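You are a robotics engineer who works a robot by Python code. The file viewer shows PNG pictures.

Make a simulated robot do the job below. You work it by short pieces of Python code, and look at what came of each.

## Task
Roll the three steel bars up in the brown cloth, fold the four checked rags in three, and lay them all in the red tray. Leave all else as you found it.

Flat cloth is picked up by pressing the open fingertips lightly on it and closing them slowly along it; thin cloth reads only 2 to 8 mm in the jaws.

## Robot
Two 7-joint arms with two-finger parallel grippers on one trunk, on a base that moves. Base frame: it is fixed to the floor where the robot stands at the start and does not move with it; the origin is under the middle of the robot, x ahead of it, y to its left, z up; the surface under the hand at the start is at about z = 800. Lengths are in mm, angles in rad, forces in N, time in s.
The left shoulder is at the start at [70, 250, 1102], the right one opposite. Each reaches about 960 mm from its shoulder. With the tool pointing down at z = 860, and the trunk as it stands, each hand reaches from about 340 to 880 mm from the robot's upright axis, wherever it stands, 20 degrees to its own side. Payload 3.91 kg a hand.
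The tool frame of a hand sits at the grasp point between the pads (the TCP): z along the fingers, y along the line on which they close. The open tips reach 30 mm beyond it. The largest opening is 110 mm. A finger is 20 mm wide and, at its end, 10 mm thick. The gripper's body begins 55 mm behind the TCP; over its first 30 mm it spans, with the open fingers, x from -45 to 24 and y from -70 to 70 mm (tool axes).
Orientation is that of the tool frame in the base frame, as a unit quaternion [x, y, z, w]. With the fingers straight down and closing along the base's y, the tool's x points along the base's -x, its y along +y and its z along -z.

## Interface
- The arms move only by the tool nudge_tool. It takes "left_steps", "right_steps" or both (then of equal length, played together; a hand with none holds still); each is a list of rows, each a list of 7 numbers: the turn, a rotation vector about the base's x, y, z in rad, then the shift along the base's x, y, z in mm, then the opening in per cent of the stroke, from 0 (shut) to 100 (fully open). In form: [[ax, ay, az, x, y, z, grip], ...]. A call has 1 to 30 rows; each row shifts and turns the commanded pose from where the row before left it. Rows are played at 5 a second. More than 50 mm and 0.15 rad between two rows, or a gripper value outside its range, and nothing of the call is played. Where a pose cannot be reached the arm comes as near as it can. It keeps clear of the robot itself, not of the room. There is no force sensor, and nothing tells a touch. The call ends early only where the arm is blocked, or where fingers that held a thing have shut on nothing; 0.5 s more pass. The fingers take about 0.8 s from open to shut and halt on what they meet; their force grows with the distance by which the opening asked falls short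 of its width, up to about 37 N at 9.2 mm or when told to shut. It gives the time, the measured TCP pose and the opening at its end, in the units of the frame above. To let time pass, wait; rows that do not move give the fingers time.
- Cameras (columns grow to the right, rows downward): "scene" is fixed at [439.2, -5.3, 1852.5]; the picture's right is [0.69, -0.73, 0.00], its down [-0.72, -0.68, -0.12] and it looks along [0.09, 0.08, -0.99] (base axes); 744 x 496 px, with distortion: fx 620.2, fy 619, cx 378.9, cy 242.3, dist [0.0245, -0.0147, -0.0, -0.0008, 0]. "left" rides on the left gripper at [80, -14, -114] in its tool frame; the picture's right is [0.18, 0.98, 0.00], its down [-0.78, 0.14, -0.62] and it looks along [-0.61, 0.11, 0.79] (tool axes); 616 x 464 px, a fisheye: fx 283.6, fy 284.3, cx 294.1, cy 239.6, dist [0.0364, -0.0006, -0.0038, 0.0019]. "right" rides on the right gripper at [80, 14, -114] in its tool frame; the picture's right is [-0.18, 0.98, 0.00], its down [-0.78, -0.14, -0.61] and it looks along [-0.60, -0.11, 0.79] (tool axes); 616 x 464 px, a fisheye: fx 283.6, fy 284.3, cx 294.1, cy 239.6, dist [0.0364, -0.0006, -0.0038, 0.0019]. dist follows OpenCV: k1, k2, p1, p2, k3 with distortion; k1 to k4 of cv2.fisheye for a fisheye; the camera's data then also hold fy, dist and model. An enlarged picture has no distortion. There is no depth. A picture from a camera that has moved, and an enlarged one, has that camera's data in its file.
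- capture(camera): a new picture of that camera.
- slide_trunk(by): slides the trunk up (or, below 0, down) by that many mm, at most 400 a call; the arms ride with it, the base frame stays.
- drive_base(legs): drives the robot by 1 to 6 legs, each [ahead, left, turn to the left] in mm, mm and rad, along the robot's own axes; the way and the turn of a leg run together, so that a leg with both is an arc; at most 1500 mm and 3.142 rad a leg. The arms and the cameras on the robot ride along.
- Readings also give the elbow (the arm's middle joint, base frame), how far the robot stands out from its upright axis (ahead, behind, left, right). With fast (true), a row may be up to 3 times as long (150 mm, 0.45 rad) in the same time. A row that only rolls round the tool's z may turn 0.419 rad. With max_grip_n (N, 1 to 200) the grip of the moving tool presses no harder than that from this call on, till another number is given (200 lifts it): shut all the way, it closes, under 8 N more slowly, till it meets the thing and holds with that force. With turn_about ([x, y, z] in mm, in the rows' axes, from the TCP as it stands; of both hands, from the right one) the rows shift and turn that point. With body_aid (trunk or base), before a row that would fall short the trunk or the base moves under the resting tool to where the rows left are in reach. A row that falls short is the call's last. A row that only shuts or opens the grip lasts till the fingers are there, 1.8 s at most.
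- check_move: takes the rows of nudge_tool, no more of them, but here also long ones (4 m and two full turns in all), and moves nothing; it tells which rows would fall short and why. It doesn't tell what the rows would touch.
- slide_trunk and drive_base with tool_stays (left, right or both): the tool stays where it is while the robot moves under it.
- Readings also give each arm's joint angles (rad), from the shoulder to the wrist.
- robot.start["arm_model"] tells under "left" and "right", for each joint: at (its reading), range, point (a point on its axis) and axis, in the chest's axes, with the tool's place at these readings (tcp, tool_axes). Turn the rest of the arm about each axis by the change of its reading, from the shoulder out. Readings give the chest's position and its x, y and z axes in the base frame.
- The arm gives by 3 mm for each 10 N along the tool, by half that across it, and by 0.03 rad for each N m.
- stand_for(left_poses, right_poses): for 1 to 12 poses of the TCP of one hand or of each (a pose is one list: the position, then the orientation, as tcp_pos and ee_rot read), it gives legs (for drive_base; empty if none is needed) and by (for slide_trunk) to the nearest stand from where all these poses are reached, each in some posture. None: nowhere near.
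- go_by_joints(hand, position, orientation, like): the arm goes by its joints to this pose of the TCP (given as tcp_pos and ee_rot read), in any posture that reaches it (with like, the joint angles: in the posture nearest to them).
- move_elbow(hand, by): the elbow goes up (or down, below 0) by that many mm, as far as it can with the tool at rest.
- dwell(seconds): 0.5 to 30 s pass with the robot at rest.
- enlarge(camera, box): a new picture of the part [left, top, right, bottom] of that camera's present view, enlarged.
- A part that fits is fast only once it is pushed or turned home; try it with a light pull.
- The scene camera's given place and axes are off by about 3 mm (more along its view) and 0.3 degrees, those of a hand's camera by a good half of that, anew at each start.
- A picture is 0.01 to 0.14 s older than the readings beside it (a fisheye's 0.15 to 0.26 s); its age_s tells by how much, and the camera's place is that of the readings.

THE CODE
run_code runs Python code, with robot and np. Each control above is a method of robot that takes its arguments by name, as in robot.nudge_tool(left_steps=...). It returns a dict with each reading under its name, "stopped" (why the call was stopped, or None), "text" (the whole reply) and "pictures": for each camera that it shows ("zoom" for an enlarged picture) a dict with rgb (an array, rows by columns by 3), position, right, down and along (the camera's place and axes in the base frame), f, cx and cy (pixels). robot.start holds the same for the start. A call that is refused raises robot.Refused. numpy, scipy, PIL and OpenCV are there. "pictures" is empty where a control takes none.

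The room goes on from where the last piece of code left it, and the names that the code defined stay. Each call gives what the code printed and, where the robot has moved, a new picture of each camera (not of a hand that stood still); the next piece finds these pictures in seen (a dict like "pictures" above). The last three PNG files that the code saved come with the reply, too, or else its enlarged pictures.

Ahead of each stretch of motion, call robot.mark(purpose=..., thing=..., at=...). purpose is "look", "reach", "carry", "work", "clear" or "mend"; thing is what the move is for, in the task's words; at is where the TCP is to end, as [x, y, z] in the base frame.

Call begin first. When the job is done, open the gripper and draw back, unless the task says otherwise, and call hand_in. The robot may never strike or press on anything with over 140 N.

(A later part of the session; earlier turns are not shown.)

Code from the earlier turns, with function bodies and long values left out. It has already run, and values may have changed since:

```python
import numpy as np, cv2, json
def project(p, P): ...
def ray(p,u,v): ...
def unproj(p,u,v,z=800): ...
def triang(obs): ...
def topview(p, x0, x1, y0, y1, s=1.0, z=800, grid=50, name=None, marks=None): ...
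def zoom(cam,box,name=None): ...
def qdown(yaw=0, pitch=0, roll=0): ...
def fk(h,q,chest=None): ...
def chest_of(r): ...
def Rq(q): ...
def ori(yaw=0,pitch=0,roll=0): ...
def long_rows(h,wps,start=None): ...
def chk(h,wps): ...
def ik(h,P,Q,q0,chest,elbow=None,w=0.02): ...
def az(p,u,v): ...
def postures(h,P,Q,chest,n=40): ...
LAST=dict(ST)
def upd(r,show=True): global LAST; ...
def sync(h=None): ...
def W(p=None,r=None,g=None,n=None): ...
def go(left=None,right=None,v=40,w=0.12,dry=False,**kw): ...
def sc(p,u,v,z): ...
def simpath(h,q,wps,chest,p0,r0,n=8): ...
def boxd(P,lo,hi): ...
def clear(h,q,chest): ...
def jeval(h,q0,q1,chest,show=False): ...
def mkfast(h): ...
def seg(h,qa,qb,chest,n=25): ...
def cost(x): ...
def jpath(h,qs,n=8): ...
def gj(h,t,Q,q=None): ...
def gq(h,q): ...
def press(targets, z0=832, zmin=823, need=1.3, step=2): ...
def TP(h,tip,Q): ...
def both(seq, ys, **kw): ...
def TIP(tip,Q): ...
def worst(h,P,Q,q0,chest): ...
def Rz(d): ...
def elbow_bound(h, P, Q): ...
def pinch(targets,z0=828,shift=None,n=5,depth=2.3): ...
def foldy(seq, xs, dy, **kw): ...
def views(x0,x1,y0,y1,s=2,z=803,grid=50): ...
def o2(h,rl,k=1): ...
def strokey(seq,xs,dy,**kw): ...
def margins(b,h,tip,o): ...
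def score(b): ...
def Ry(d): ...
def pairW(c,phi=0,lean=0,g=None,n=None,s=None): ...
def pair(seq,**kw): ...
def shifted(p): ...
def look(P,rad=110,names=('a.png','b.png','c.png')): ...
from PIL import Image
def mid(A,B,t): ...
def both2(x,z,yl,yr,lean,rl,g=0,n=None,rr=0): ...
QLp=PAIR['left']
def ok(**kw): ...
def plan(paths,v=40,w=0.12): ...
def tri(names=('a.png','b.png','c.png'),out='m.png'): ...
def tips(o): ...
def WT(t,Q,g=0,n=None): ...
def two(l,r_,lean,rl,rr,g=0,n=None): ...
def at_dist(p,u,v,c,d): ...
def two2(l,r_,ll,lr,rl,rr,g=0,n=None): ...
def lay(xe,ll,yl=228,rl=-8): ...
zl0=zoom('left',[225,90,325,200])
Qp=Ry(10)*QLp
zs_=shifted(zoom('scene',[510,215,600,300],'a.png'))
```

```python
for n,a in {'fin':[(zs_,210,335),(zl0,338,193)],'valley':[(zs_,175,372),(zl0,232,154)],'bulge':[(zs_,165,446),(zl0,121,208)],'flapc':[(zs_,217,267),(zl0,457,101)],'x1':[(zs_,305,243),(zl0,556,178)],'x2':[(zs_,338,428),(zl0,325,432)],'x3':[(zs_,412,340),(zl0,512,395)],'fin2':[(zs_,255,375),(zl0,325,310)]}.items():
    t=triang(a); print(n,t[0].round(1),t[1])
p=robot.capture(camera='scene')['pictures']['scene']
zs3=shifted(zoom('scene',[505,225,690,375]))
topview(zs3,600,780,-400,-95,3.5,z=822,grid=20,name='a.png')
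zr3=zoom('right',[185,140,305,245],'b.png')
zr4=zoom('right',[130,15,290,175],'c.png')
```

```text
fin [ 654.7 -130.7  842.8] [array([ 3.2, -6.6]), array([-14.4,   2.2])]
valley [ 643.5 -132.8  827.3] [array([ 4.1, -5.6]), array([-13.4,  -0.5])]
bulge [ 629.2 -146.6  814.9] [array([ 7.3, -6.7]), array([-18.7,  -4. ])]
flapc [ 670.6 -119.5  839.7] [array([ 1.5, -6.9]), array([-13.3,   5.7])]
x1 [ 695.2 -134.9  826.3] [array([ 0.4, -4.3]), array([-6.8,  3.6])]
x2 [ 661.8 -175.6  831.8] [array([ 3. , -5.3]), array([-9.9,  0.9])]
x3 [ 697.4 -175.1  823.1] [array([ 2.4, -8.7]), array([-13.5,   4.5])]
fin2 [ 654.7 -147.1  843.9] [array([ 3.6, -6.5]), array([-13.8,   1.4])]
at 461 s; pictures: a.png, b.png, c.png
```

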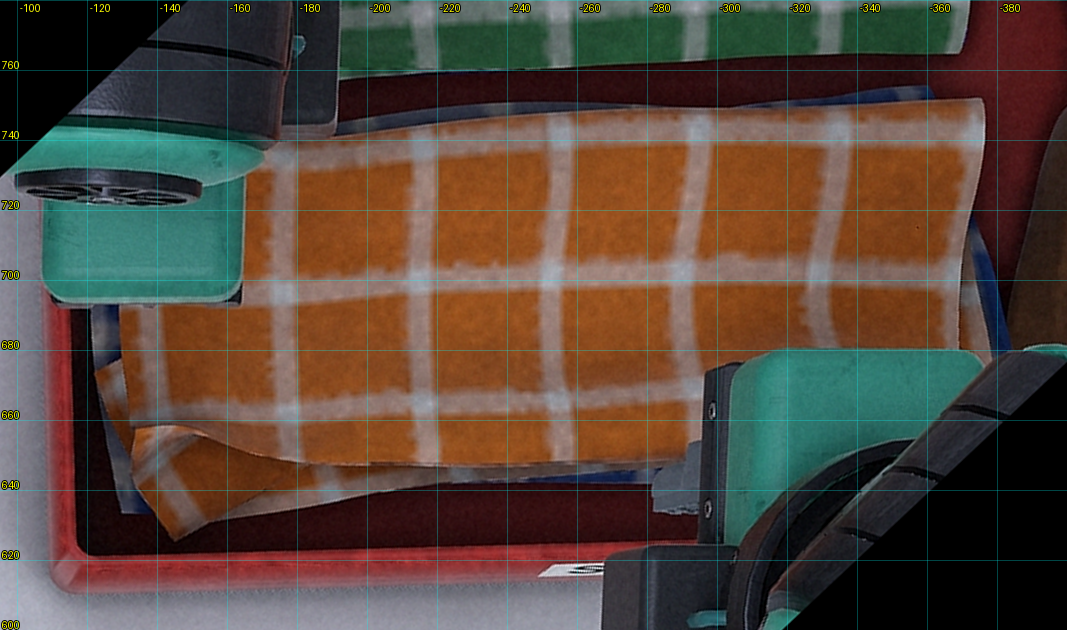

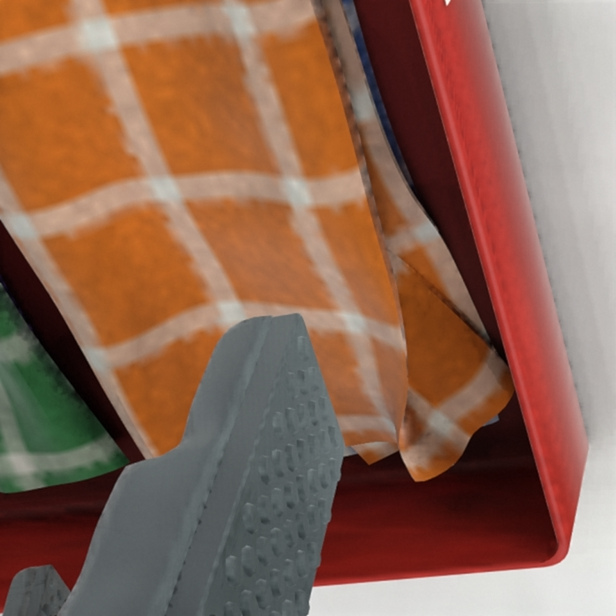

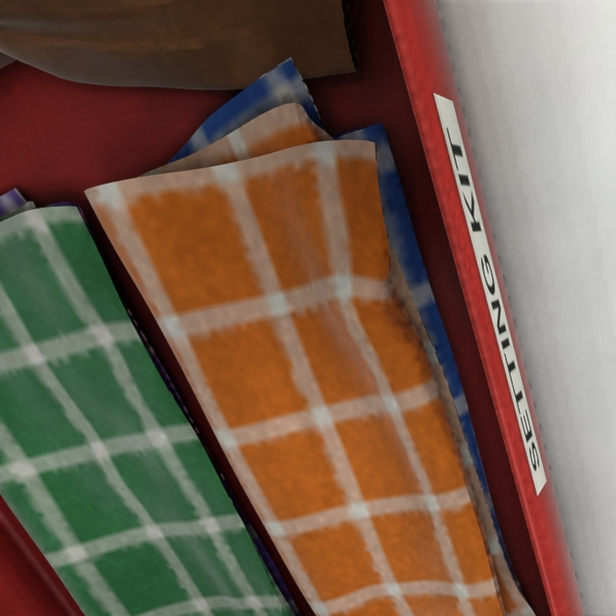

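```python
Qf=Ry(3)*QLp
robot.mark(purpose='mend',thing='orange checked rag',at=[654,-134,858])
r=go(left=[W(TP('left',[690,-139,878],Qf),Qf,18),W(TP('left',[656,-140,860],Qf),Qf,18)],v=25)
zl4=zoom('left',[235,110,365,240],'b.png')
print(triang([(zl0,338,193),(zs_,210,335)]))
tl=np.array(LAST['left_tcp_pos'])+Rq(LAST['left_ee_rot']).apply([0,0,30]); print(tl)
topview(zl4,615,700,-190,-105,7,z=842,grid=10,name='a.png')
```

```text
t=462.0 stopped=None
 l [ 653.3 -135.3  889.3] err [-1.2 -0.5  0.8] 0.007 gap 18.0 elbow [ 663.  240. 1223.] q [ 1.5   0.06 -1.96  1.46  1.45 -1.01  0.16]
 r [ 571.1 -253.8 1007.5] err [ 0.3 -3.8  2.8] 0.009 gap 59.4 elbow [ 275. -509. 1195.] q [ 1.29  0.97 -1.41  2.09  1.3  -1.49 -0.74]
(array([ 654.65169286, -130.73027407,  842.81188413]), [array([-14.4,   2.2]), array([ 3.2, -6.6])])
[ 654.77284036 -140.33406155  859.76207581]
at 462 s; pictures: scene, left, b.png, a.png
```

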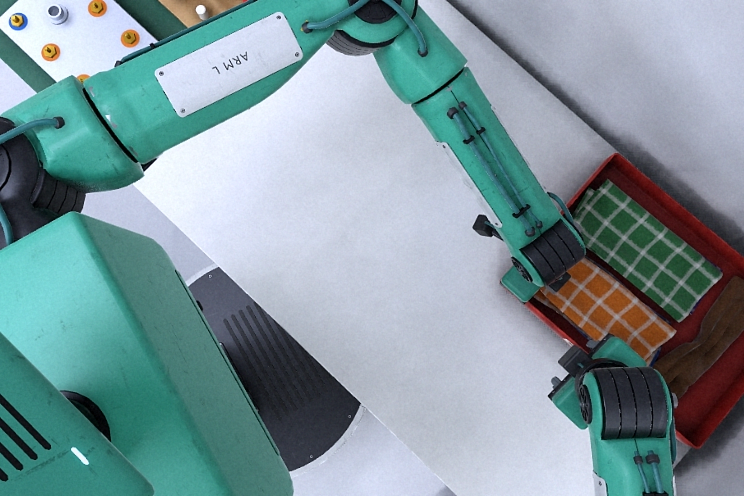

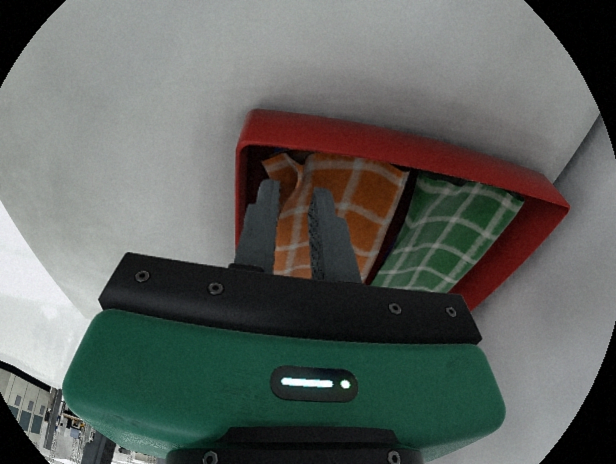

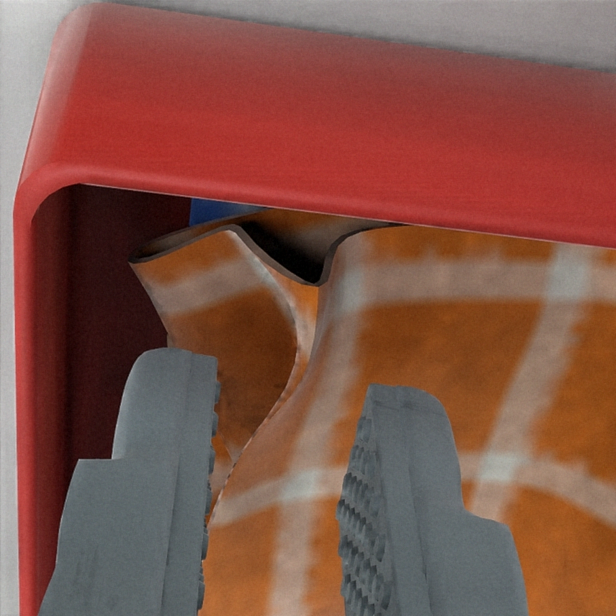

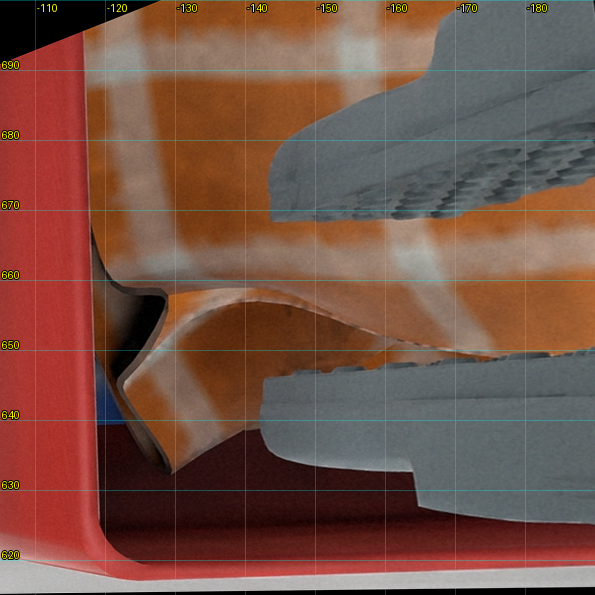

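```python
r=go(left=[W(TP('left',[658,-139,828],Qf),Qf,18,n=3),W(TP('left',[658.5,-139,828],Qf),None,4,n=2),W(None,None,0,n=1)],v=15)
zl4=zoom('left',[225,120,385,260],'b.png')
zr3=zoom('right',[185,140,305,260],'c.png')
```

```text
t=464.3 stopped=None
 l [ 655.7 -134.4  857. ] err [-1.3 -0.6  0.5] 0.007 gap 2.1 elbow [ 659.  237. 1201.] q [ 1.44  0.05 -1.98  1.42  1.41 -0.98  0.15]
 r [ 571.  -253.8 1007.5] err [ 0.2 -3.8  2.8] 0.009 gap 59.4 elbow [ 275. -509. 1195.] q [ 1.29  0.97 -1.41  2.09  1.3  -1.49 -0.74]
at 464 s; pictures: scene, left, b.png, c.png
```

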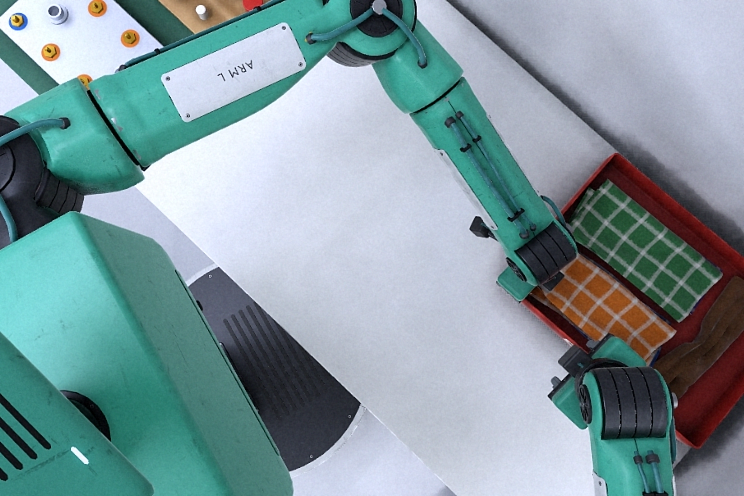

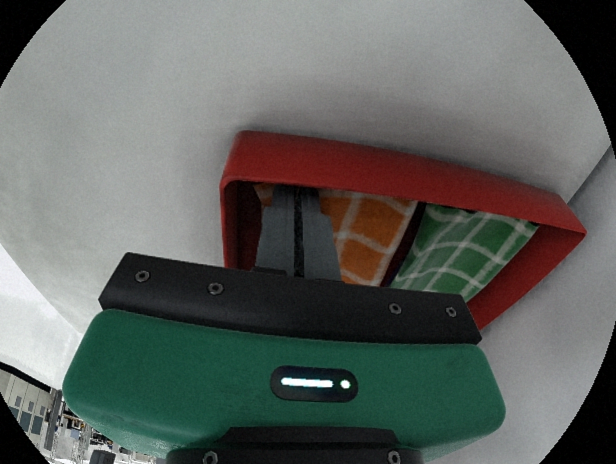

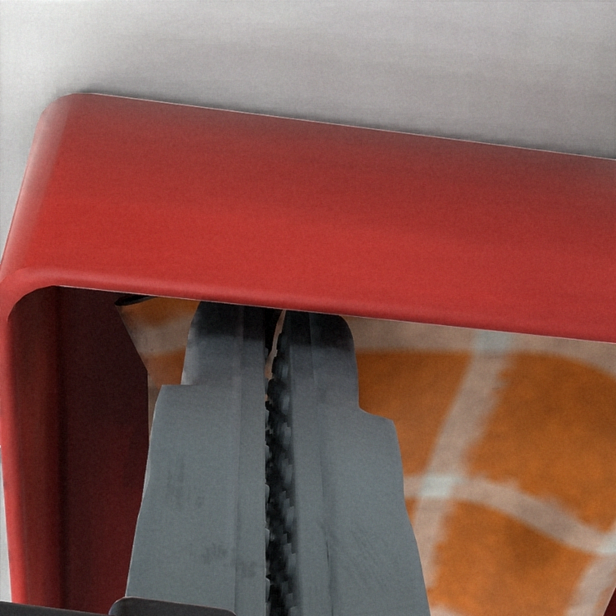

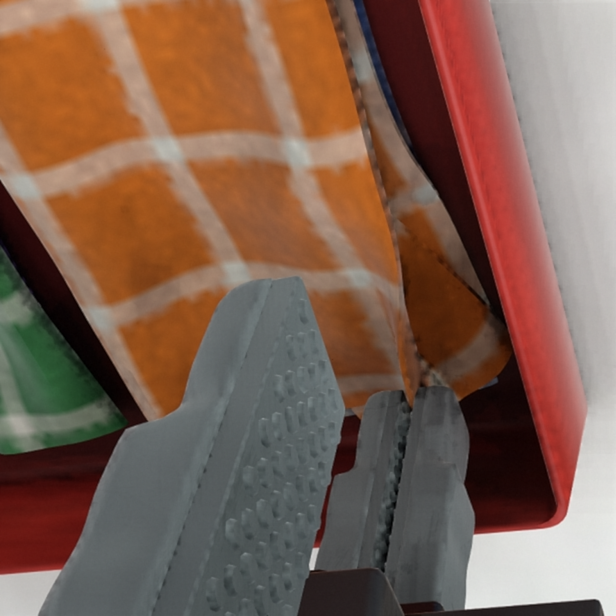

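```python
def QF(phi,lean,roll): return Rz(phi)*Ry(lean)*ori(-90,0,roll)
arc=[([674,-146,868],QF(-4,6,-5)),([705,-157,896],QF(-10,14,0)),([742,-170,906],QF(-17,24,3))]
r=go(left=[W(TP('left',p_,q_),q_,0) for p_,q_ in arc],v=20)
zl4=zoom('left',[170,60,430,280],'b.png')
zr3=zoom('right',[130,60,320,260],'c.png')
zs3=zoom('scene',[505,190,690,375],'a.png')
```

```text
t=466.4 stopped=None
 l [ 728.9 -168.7  933.5] err [-1.  -0.8  1.1] 0.008 gap 2.1 elbow [ 643.  180. 1271.] q [ 1.62 -0.1  -2.06  1.3   1.29 -1.11 -0.02]
 r [ 571.1 -253.9 1007.3] err [ 0.3 -3.9  2.6] 0.009 gap 59.4 elbow [ 275. -509. 1196.] q [ 1.29  0.97 -1.41  2.09  1.3  -1.49 -0.74]
at 467 s; pictures: scene, left, b.png, c.png, a.png
```

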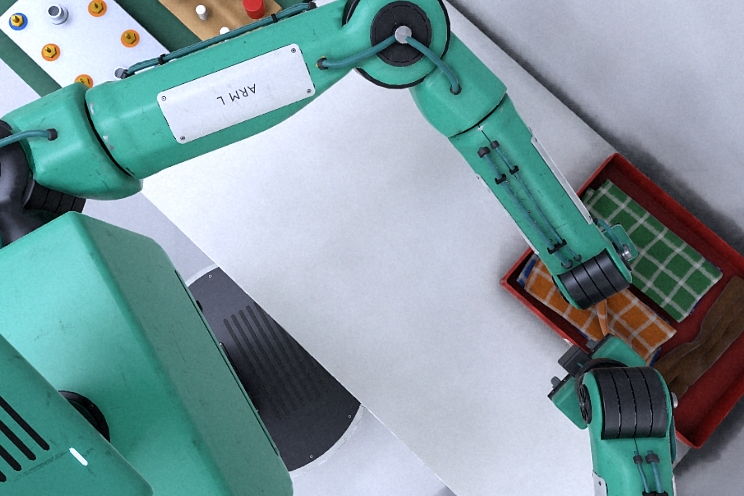

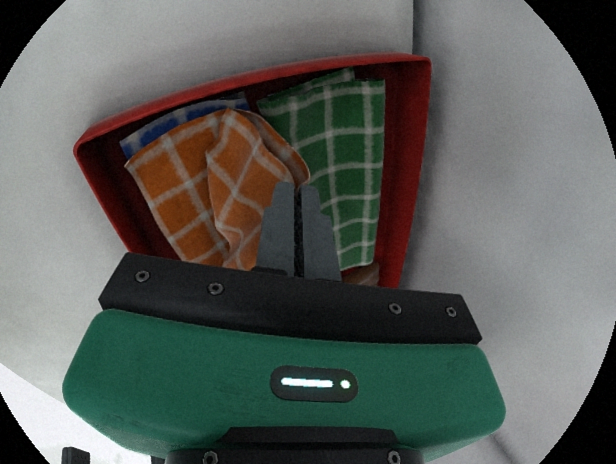

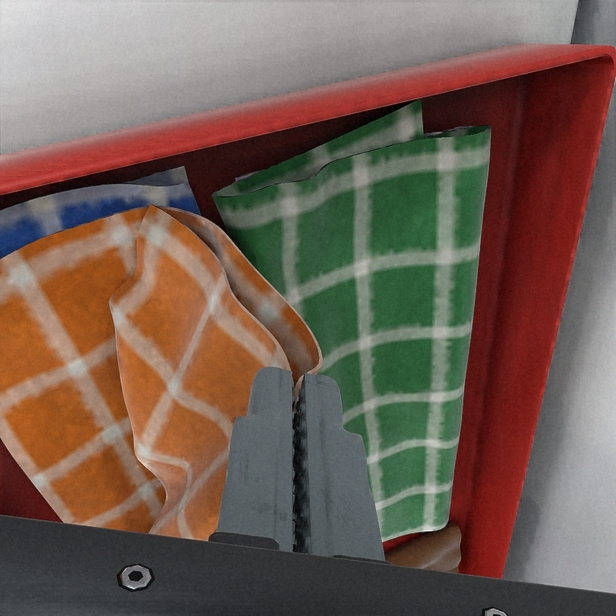

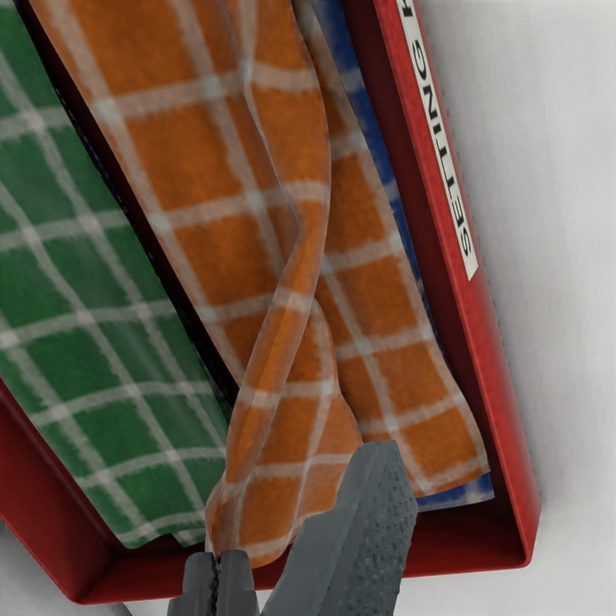

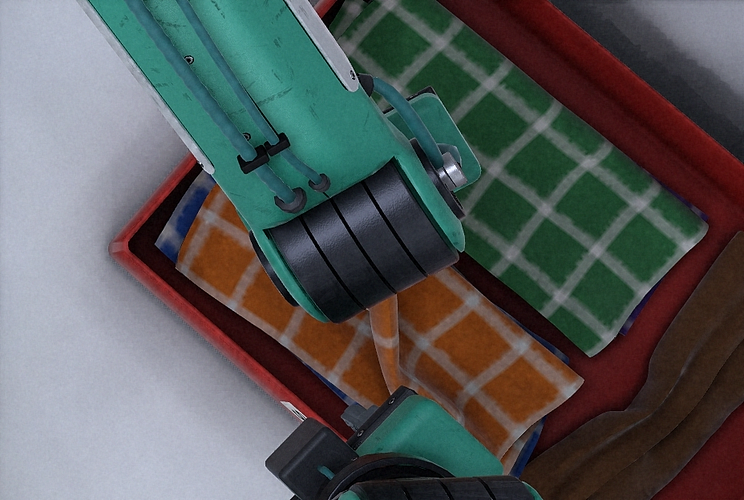

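```python
for uv in [(150,207),(110,300),(135,455)]: print([unproj(zl4,*uv,z).round() for z in(822,832)])
print('bottom end',unproj(seen['left'],126,163,820).round())
back=[([750,-169,906],QF(-17,28,3)),([746,-165,895],QF(-16,28,2)),([705,-152,866],QF(-9,25,-3)),([668,-141,838],QF(-3,20,-8))]
r=go(left=[W(TP('left',p_,q_),q_,0) for p_,q_ in back],v=18)
zl4=zoom('left',[200,90,420,270],'b.png')
zr3=zoom('right',[130,60,320,260],'c.png')
zs3=zoom('scene',[505,190,690,375],'a.png')
```

```text
[array([ 726., -132.,  822.]), array([ 725., -130.,  832.])]
[array([ 703., -160.,  822.]), array([ 703., -156.,  832.])]
[array([ 693., -231.,  822.]), array([ 692., -224.,  832.])]
bottom end [ 642. -149.  820.]
t=468.7 stopped=None
 l [ 656.7 -136.3  865.3] err [-1.4 -0.   0.4] 0.003 gap 2.1 elbow [ 654.  211. 1229.] q [ 1.52 -0.01 -2.09  1.52  1.1  -1.02  0.41]
 r [ 571.1 -253.6 1007.5] err [ 0.3 -3.6  2.8] 0.009 gap 59.4 elbow [ 275. -509. 1195.] q [ 1.29  0.97 -1.4   2.09  1.3  -1.5  -0.74]
at 469 s; pictures: scene, left, b.png, c.png, a.png
```

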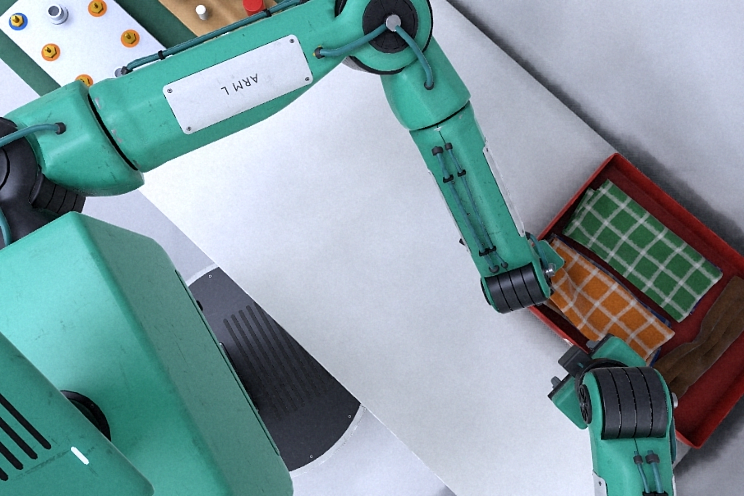

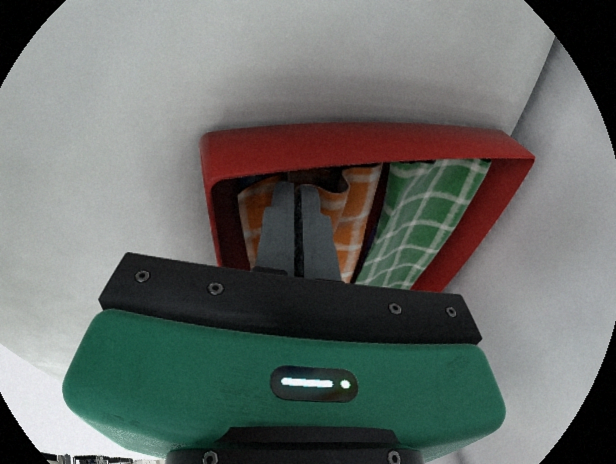

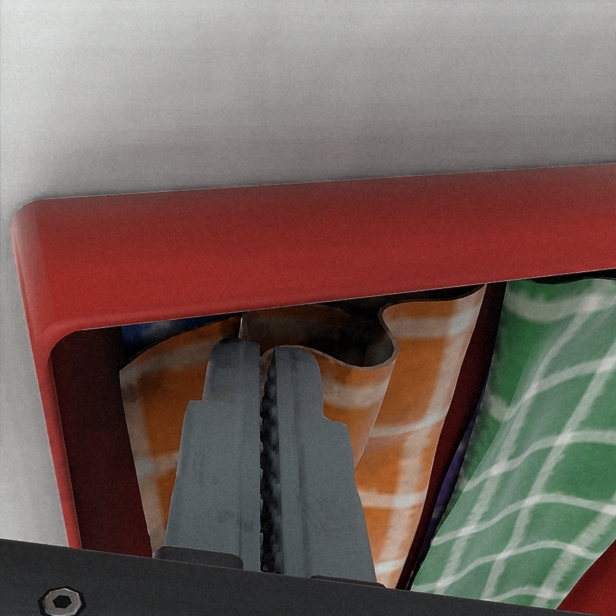

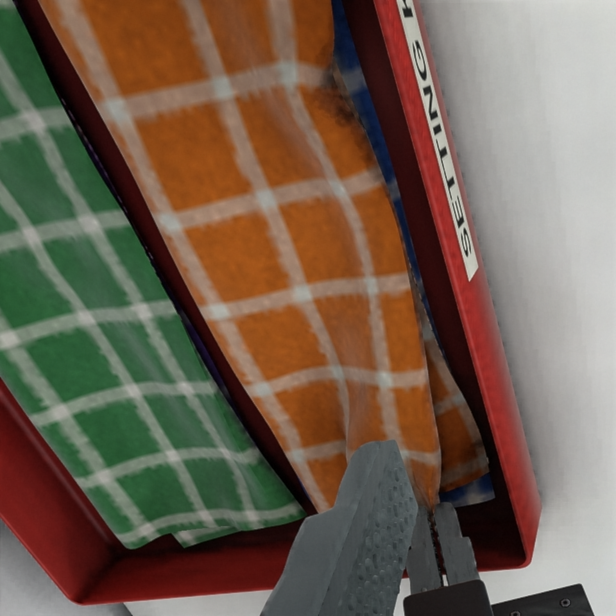

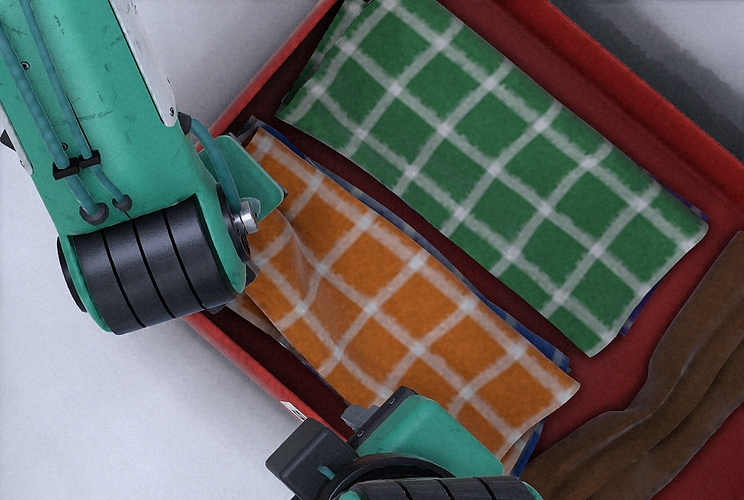

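```python
q_=QF(0,16,-10)
r=go(left=[W(TP('left',[648,-136,830],q_),q_,0,n=3)],v=15)
zl4=zoom('left',[200,90,420,270],'b.png')
zr3=zoom('right',[130,60,320,260],'c.png')
```

```text
t=469.6 stopped=None
 l [ 638.5 -131.2  858.1] err [-1.4 -0.4  0.7] 0.004 gap 2.1 elbow [ 656.  219. 1222.] q [ 1.5   0.01 -2.08  1.56  1.12 -1.    0.46]
 r [ 571.1 -253.6 1007.6] err [ 0.3 -3.6  2.9] 0.007 gap 59.4 elbow [ 275. -509. 1194.] q [ 1.29  0.97 -1.4   2.09  1.3  -1.5  -0.74]
at 470 s; pictures: scene, left, b.png, c.png
```

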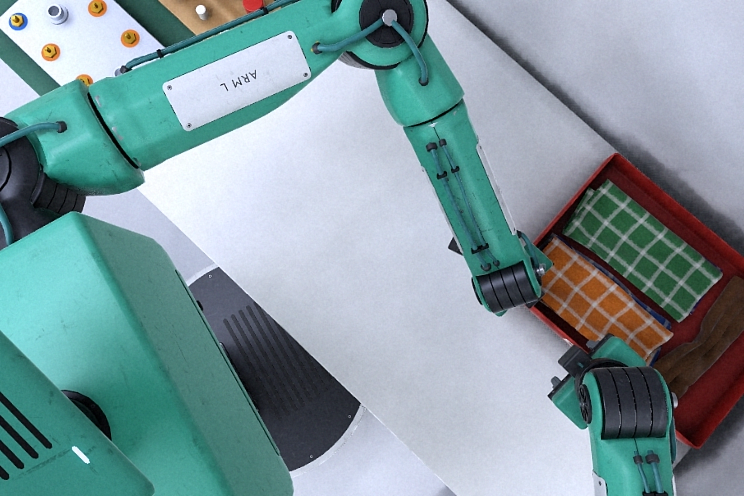

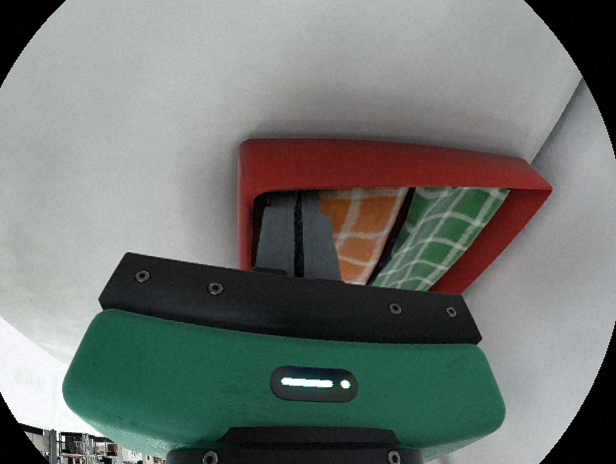

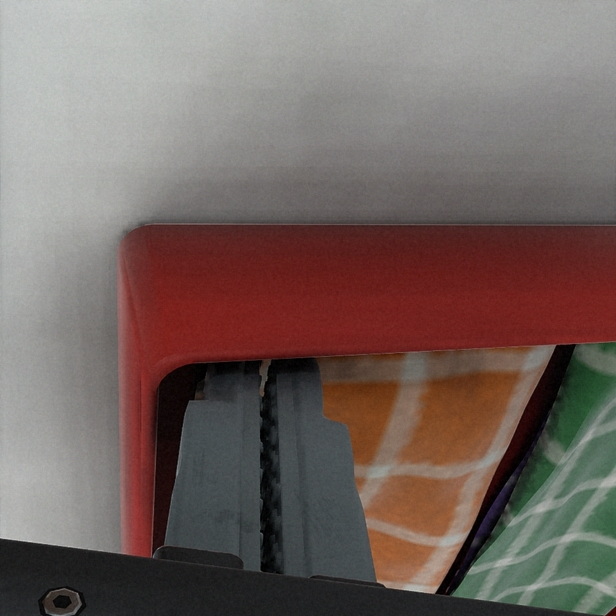

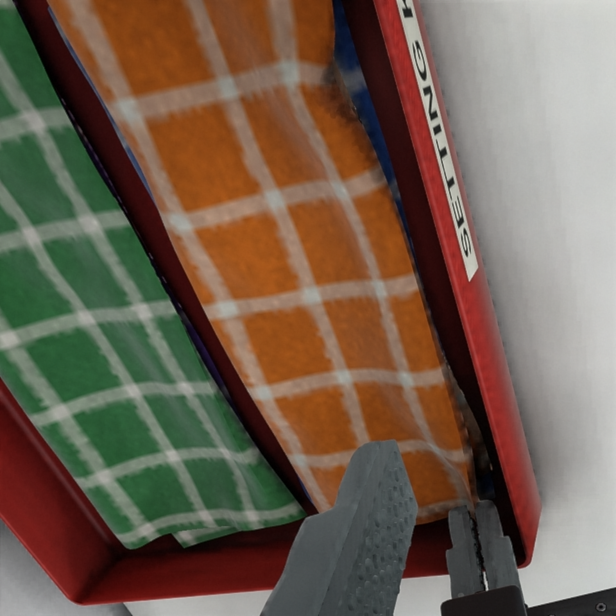

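```python
robot.mark(purpose='clear',thing='orange checked rag',at=[660,-125,925])
q2=QF(0,8,-10)
r=go(left=[W(TP('left',[649.5,-136,831],q_),q_,9,n=2),W(TP('left',[649,-136,855],q2),q2,11,n=2),W(TP('left',[660,-128,895],q2),q2,24,n=2)],v=20)
zl4=zoom('left',[220,90,420,270],'b.png')
zr3=zoom('right',[130,60,320,260],'c.png')
zs3=zoom('scene',[505,190,690,375],'a.png')
```

```text
t=471.4 stopped=None
 l [ 654.8 -123.7  923.8] err [-1.1 -0.9  0.5] 0.003 gap 24.0 elbow [ 667.  250. 1256.] q [ 1.58  0.09 -1.97  1.57  1.38 -1.03  0.26]
 r [ 571.1 -253.6 1007.3] err [ 0.3 -3.6  2.6] 0.007 gap 59.4 elbow [ 275. -509. 1197.] q [ 1.29  0.97 -1.41  2.09  1.3  -1.49 -0.74]
at 471 s; pictures: scene, left, b.png, c.png, a.png
```

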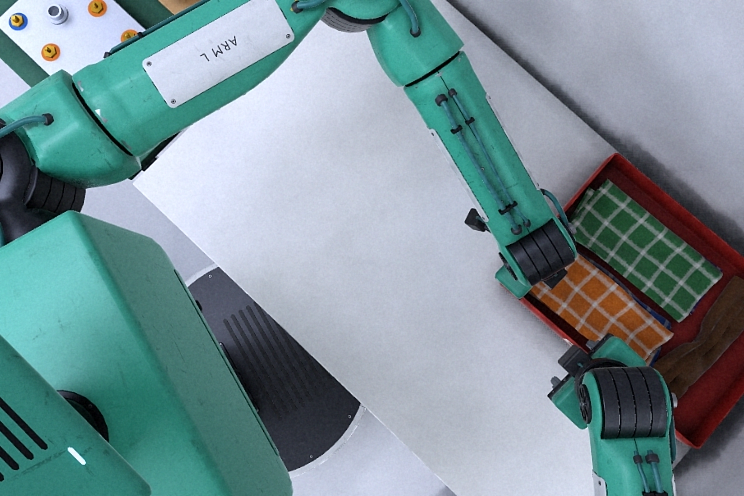

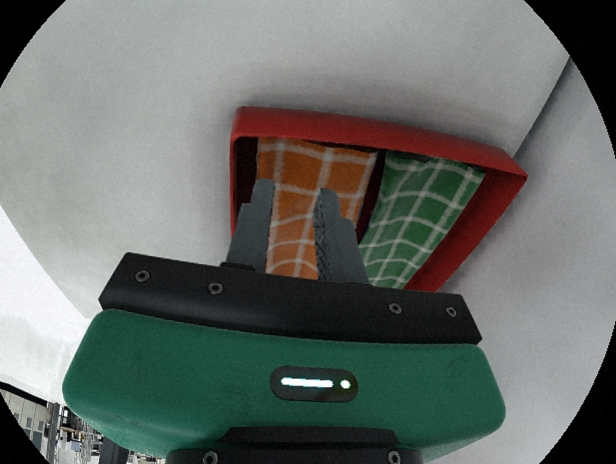

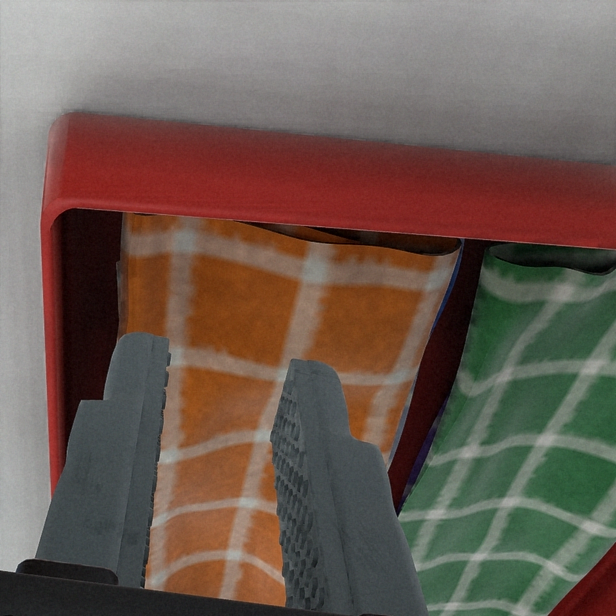

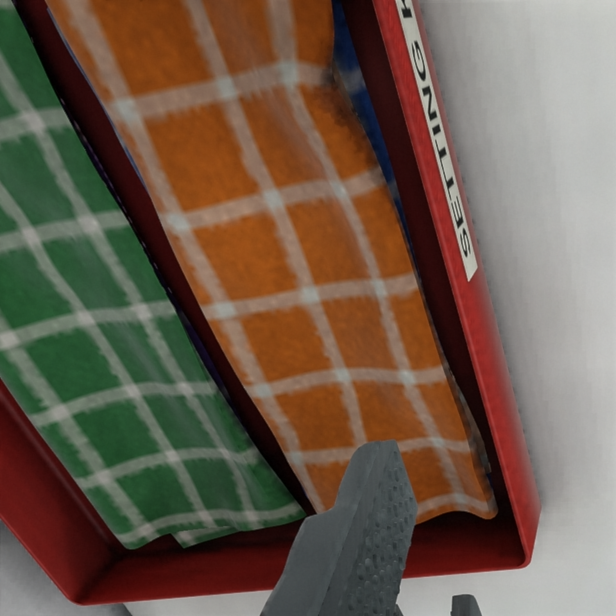

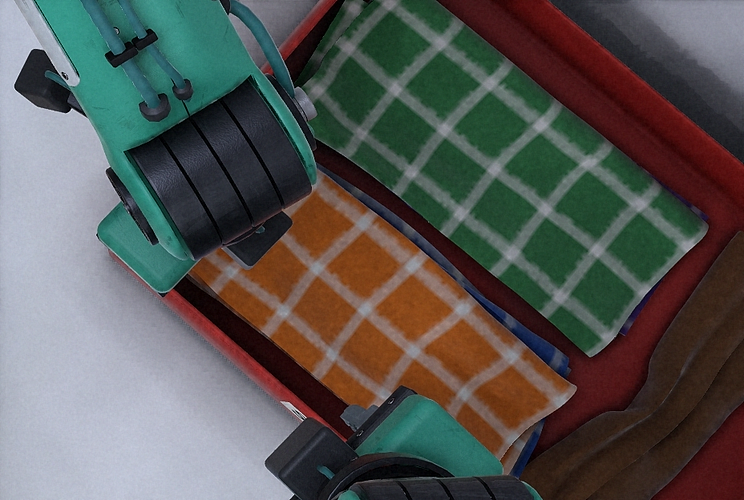

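```python
robot.mark(purpose='clear',thing='red tray',at=[560,160,1030])
L=[WT([640,-30,960],QLp,60),WT([575,150,1000],ori(-90),90)]
Rr=[WT([535,-215,995],Ry(4)*ori(90),75),WT([480,-150,1010],ori(90),90)]
r=go(left=L,right=Rr,v=35)
p=robot.capture(camera='scene')['pictures']['scene']
zs4=shifted(zoom('scene',[490,140,744,455],'a.png'))
topview(zs4,600,930,-520,-90,2.6,z=820,grid=20,name='b.png')
zr=zoom('right',[20,0,280,230],'c.png')
```

```text
t=474.7 stopped=None
 l [ 574.2  149.8 1030.9] err [-0.8 -0.2  0.9] 0.003 gap 90.3 elbow [ 639.  496. 1339.] q [ 1.85  0.71 -2.    2.3   1.57 -1.25  0.26]
 r [ 480.6 -153.3 1042.8] err [ 0.6 -3.3  2.8] 0.007 gap 90.6 elbow [ 323. -488. 1195.] q [ 1.33  0.84 -1.39  2.34  1.46 -1.68 -0.37]
at 475 s; pictures: scene, right, left, a.png, b.png, c.png
```

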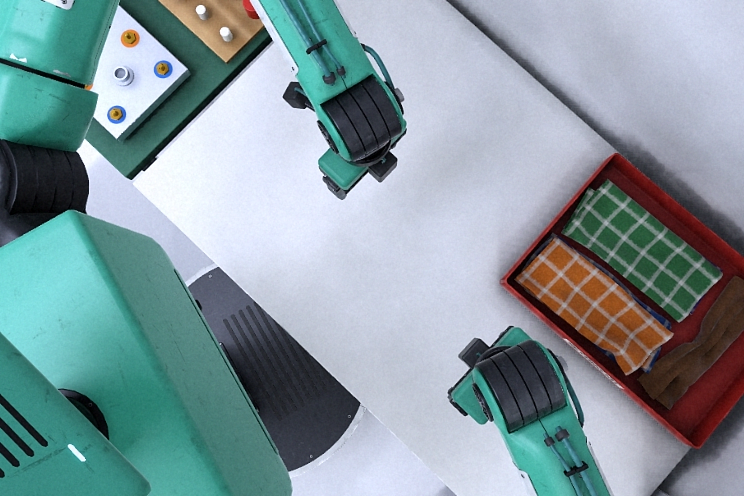

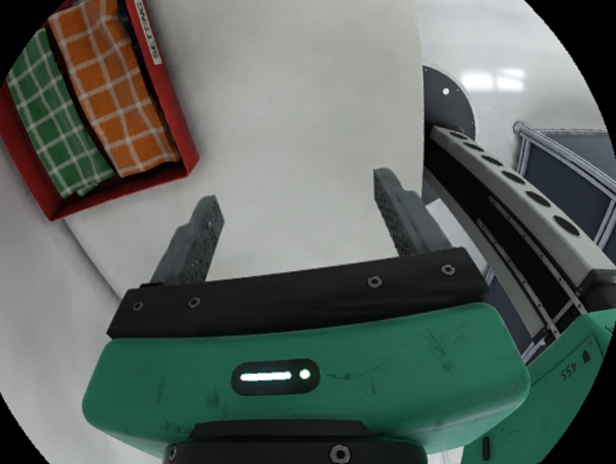

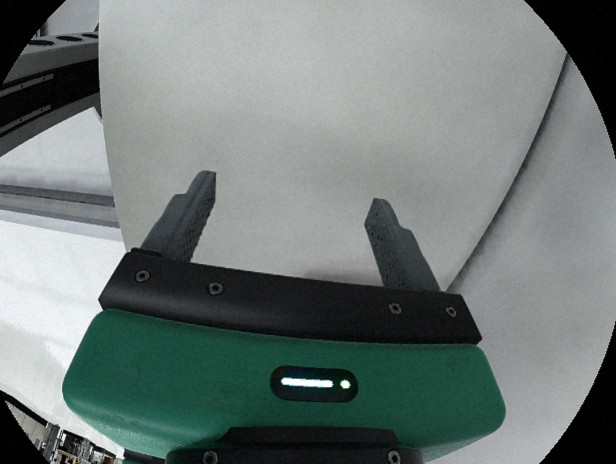

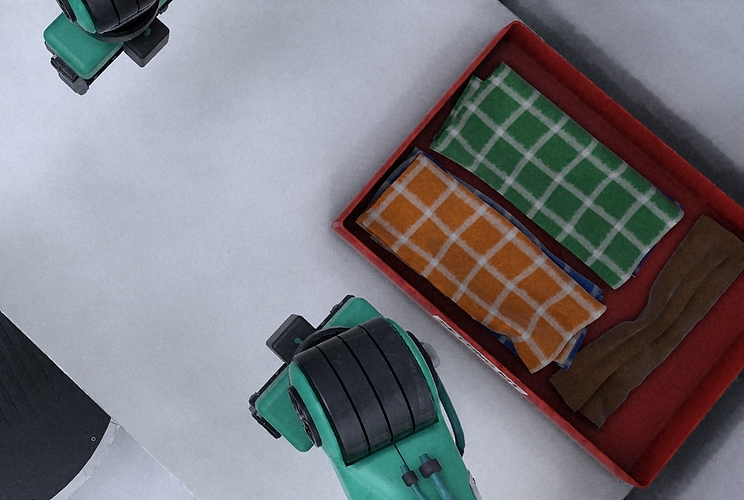

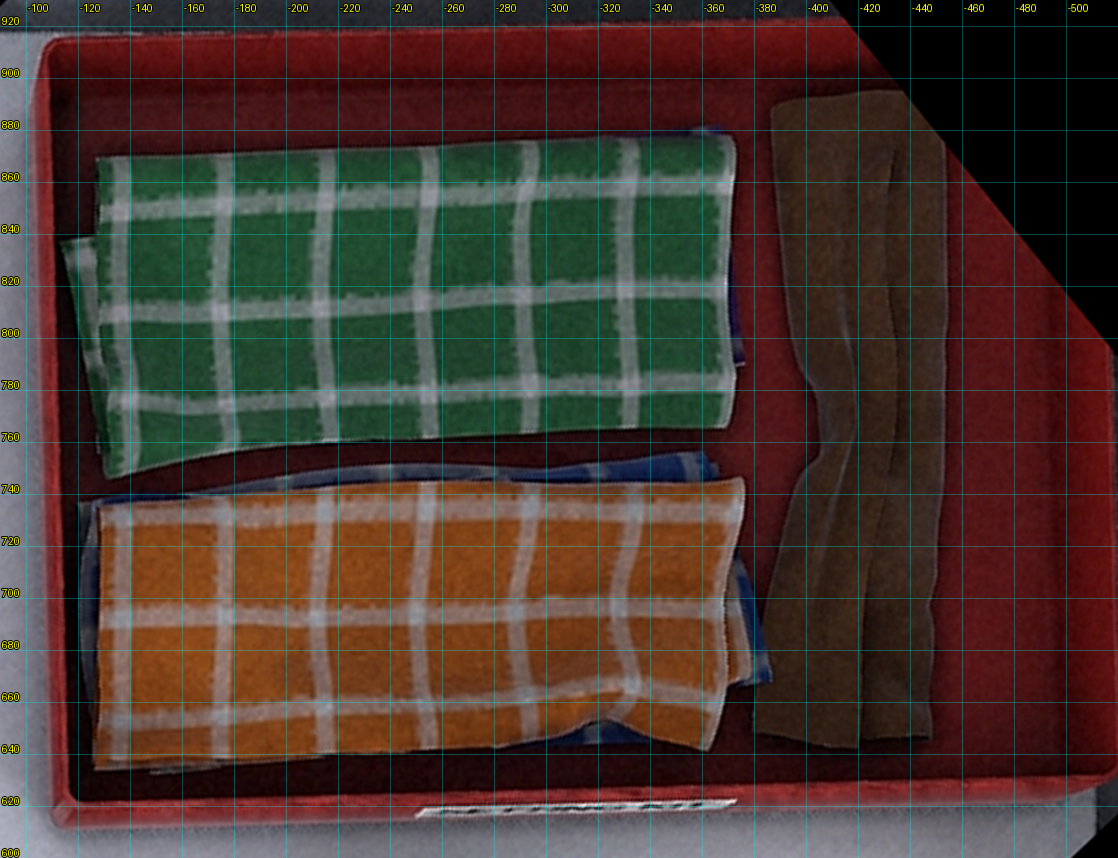

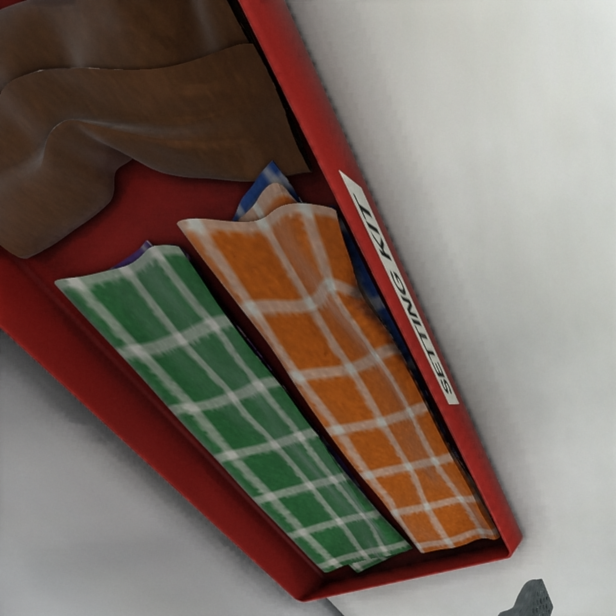

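```python
zs5=shifted(zoom('scene',[600,300,690,385],'a.png'))
zr5=zoom('right',[45,0,150,75],'b.png')
s0=robot.start['pictures']['scene']['rgb']; s1=p['rgb']
im=Image.new('RGB',(1488,496)); im.paste(Image.fromarray(s0),(0,0)); im.paste(Image.fromarray(s1),(744,0)); im.save('c.png')
for n,a in {'farR':[(zs4,606,308),(zr,178,221)],'nearR':[(zs4,531,373),(zr,335,208)],'bump':[(zs4,529,337),(zr,331,290)],'greenR':[(zs4,617,289),(zr,180,247)],'greenFar':[(zs4,684,212),(zr,55,281)]}.items():
    t=triang(a); print(n,t[0].round(1),t[1])
```

```text
farR [ 739.4 -373.2  837.8] [array([2.7, 2.6]), array([6.7, 9. ])]
nearR [ 639.6 -363.5  826.5] [array([2.4, 2.6]), array([4.1, 8.7])]
bump [ 663.2 -331.   839.9] [array([0.3, 0.2]), array([0.5, 0.7])]
greenR [ 768.8 -374.6  817. ] [array([1.5, 1.2]), array([3.4, 4.2])]
greenFar [ 878.6 -376.1  818.1] [array([3.1, 2.5]), array([8.5, 7.8])]
at 475 s; pictures: a.png, b.png, c.png
```

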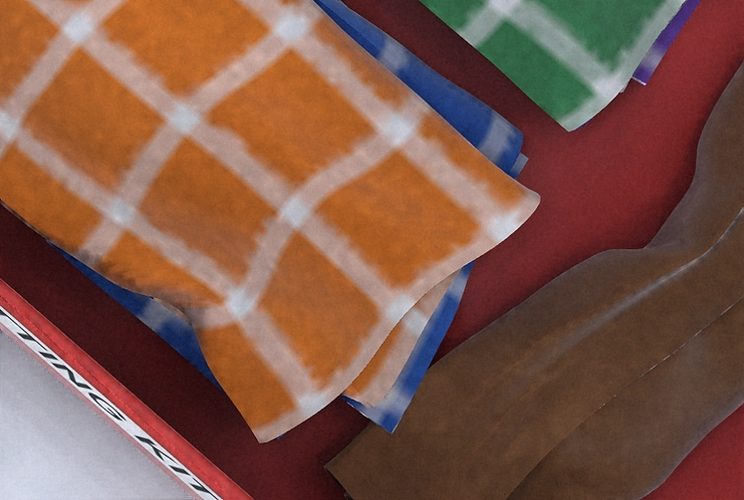

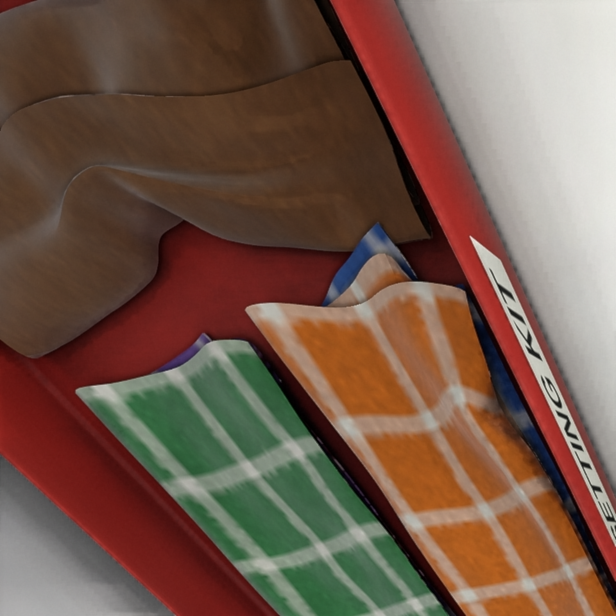

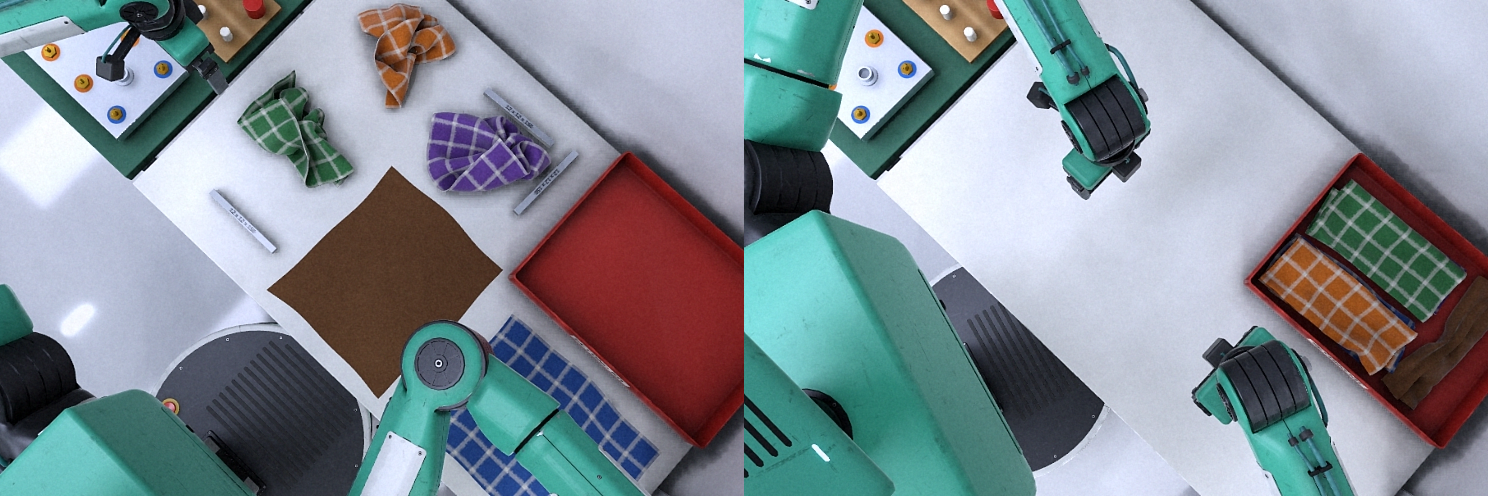

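```python
Qq=Ry(10)*ori(90,0,0)
robot.mark(purpose='mend',thing='orange checked rag',at=[660,-332,850])
r=go(right=[WT([580,-255,945],Ry(6)*ori(90),30),W(TP('right',[668,-330,866],Qq),Qq,0)],v=35)
zr6=zoom('right',[170,70,380,220],'b.png')
```

```text
t=477.1 stopped=None
 l [ 573.7  149.6 1031. ] err [-1.3 -0.4  1. ] 0.003 gap 90.3 elbow [ 639.  496. 1339.] q [ 1.85  0.71 -2.    2.3   1.57 -1.25  0.26]
 r [ 662.6 -332.9  899.4] err [-0.2 -2.9  2.7] 0.006 gap 0.0 elbow [ 299. -490. 1157.] q [ 1.17  0.88 -1.45  1.65  1.21 -1.25 -1.05]
at 477 s; pictures: scene, right, b.png
```

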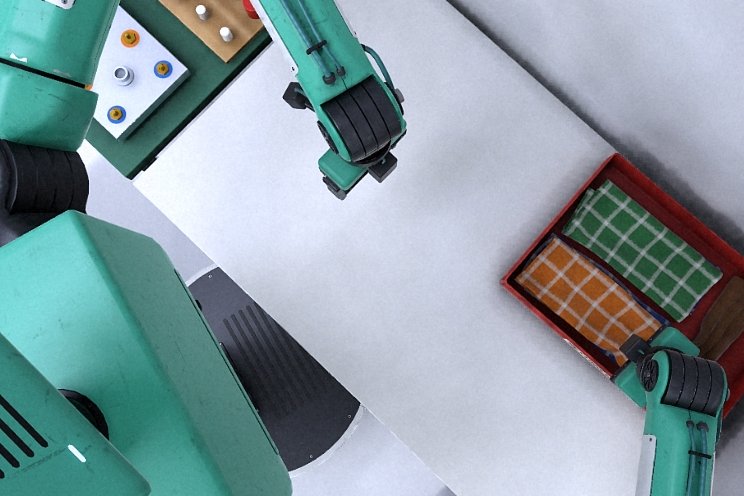

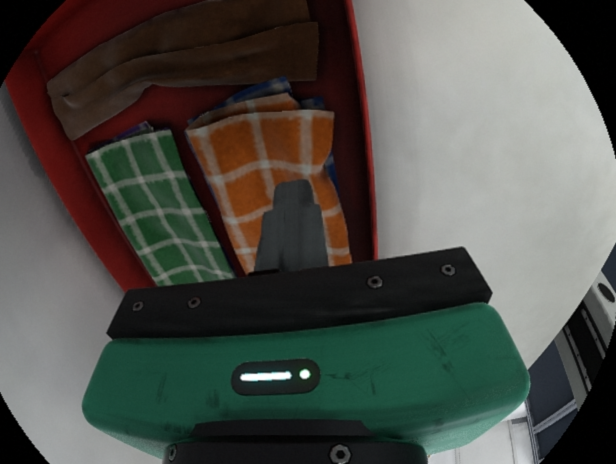

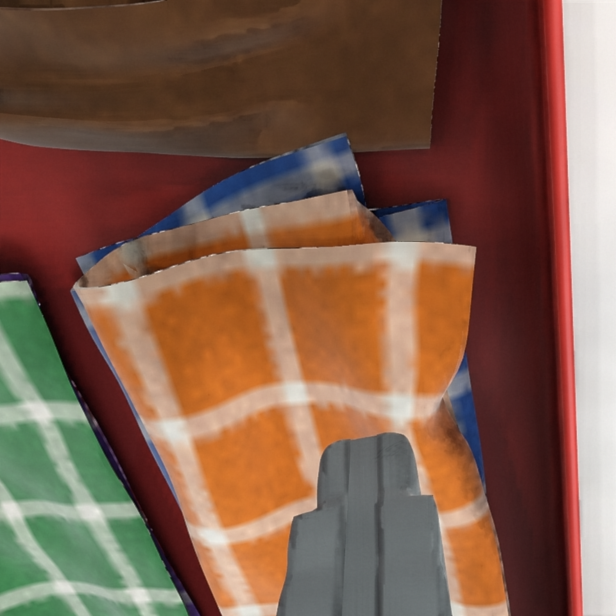

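```python
def wp(x,y,z,n=None,g=0): return W(TP('right',[x,y,z],Qq),Qq,g,n)
r=go(right=[wp(665,-329,842,1),wp(659,-329,815,3),wp(659,-329,815,1),wp(668,-332,850,2),wp(720,-352,852,2),wp(731,-356,835,1),wp(732,-356,815,2),wp(732,-356,815,1),wp(728,-352,860,2)],v=20)
robot.mark(purpose='clear',thing='orange checked rag',at=[480,-150,1040])
r=go(right=[WT([680,-320,915],Qq,30),WT([570,-235,985],Ry(4)*ori(90),70),WT([480,-150,1010],ori(90),90)],v=40)
zs4=shifted(zoom('scene',[490,140,744,455]))
topview(zs4,600,930,-520,-90,2.6,z=820,grid=20,name='a.png')
zr=zoom('right',[20,0,280,230],'b.png')
zs5=shifted(zoom('scene',[600,300,690,385],'c.png'))
```

```text
t=481.3 stopped=None
 l [ 574.1  149.6 1030.9] err [-0.9 -0.4  0.9] 0.003 gap 90.3 elbow [ 639.  496. 1339.] q [ 1.85  0.71 -2.    2.3   1.57 -1.25  0.26]
 r [ 722.3 -355.3  893.9] err [-0.5 -3.3  3.2] 0.005 gap 0.0 elbow [ 339. -467. 1149.] q [ 1.19  0.76 -1.43  1.41  1.25 -1.25 -1.19]
t=483.8 stopped=None
 l [ 573.8  149.4 1030.9] err [-1.2 -0.6  0.9] 0.003 gap 90.3 elbow [ 639.  496. 1338.] q [ 1.86  0.71 -2.    2.3   1.57 -1.25  0.26]
 r [ 479.3 -154.5 1043.4] err [-0.7 -4.5  3.4] 0.007 gap 89.7 elbow [ 322. -489. 1198.] q [ 1.34  0.85 -1.39  2.34  1.47 -1.68 -0.37]
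at 484 s; pictures: scene, right, a.png, b.png, c.png
```

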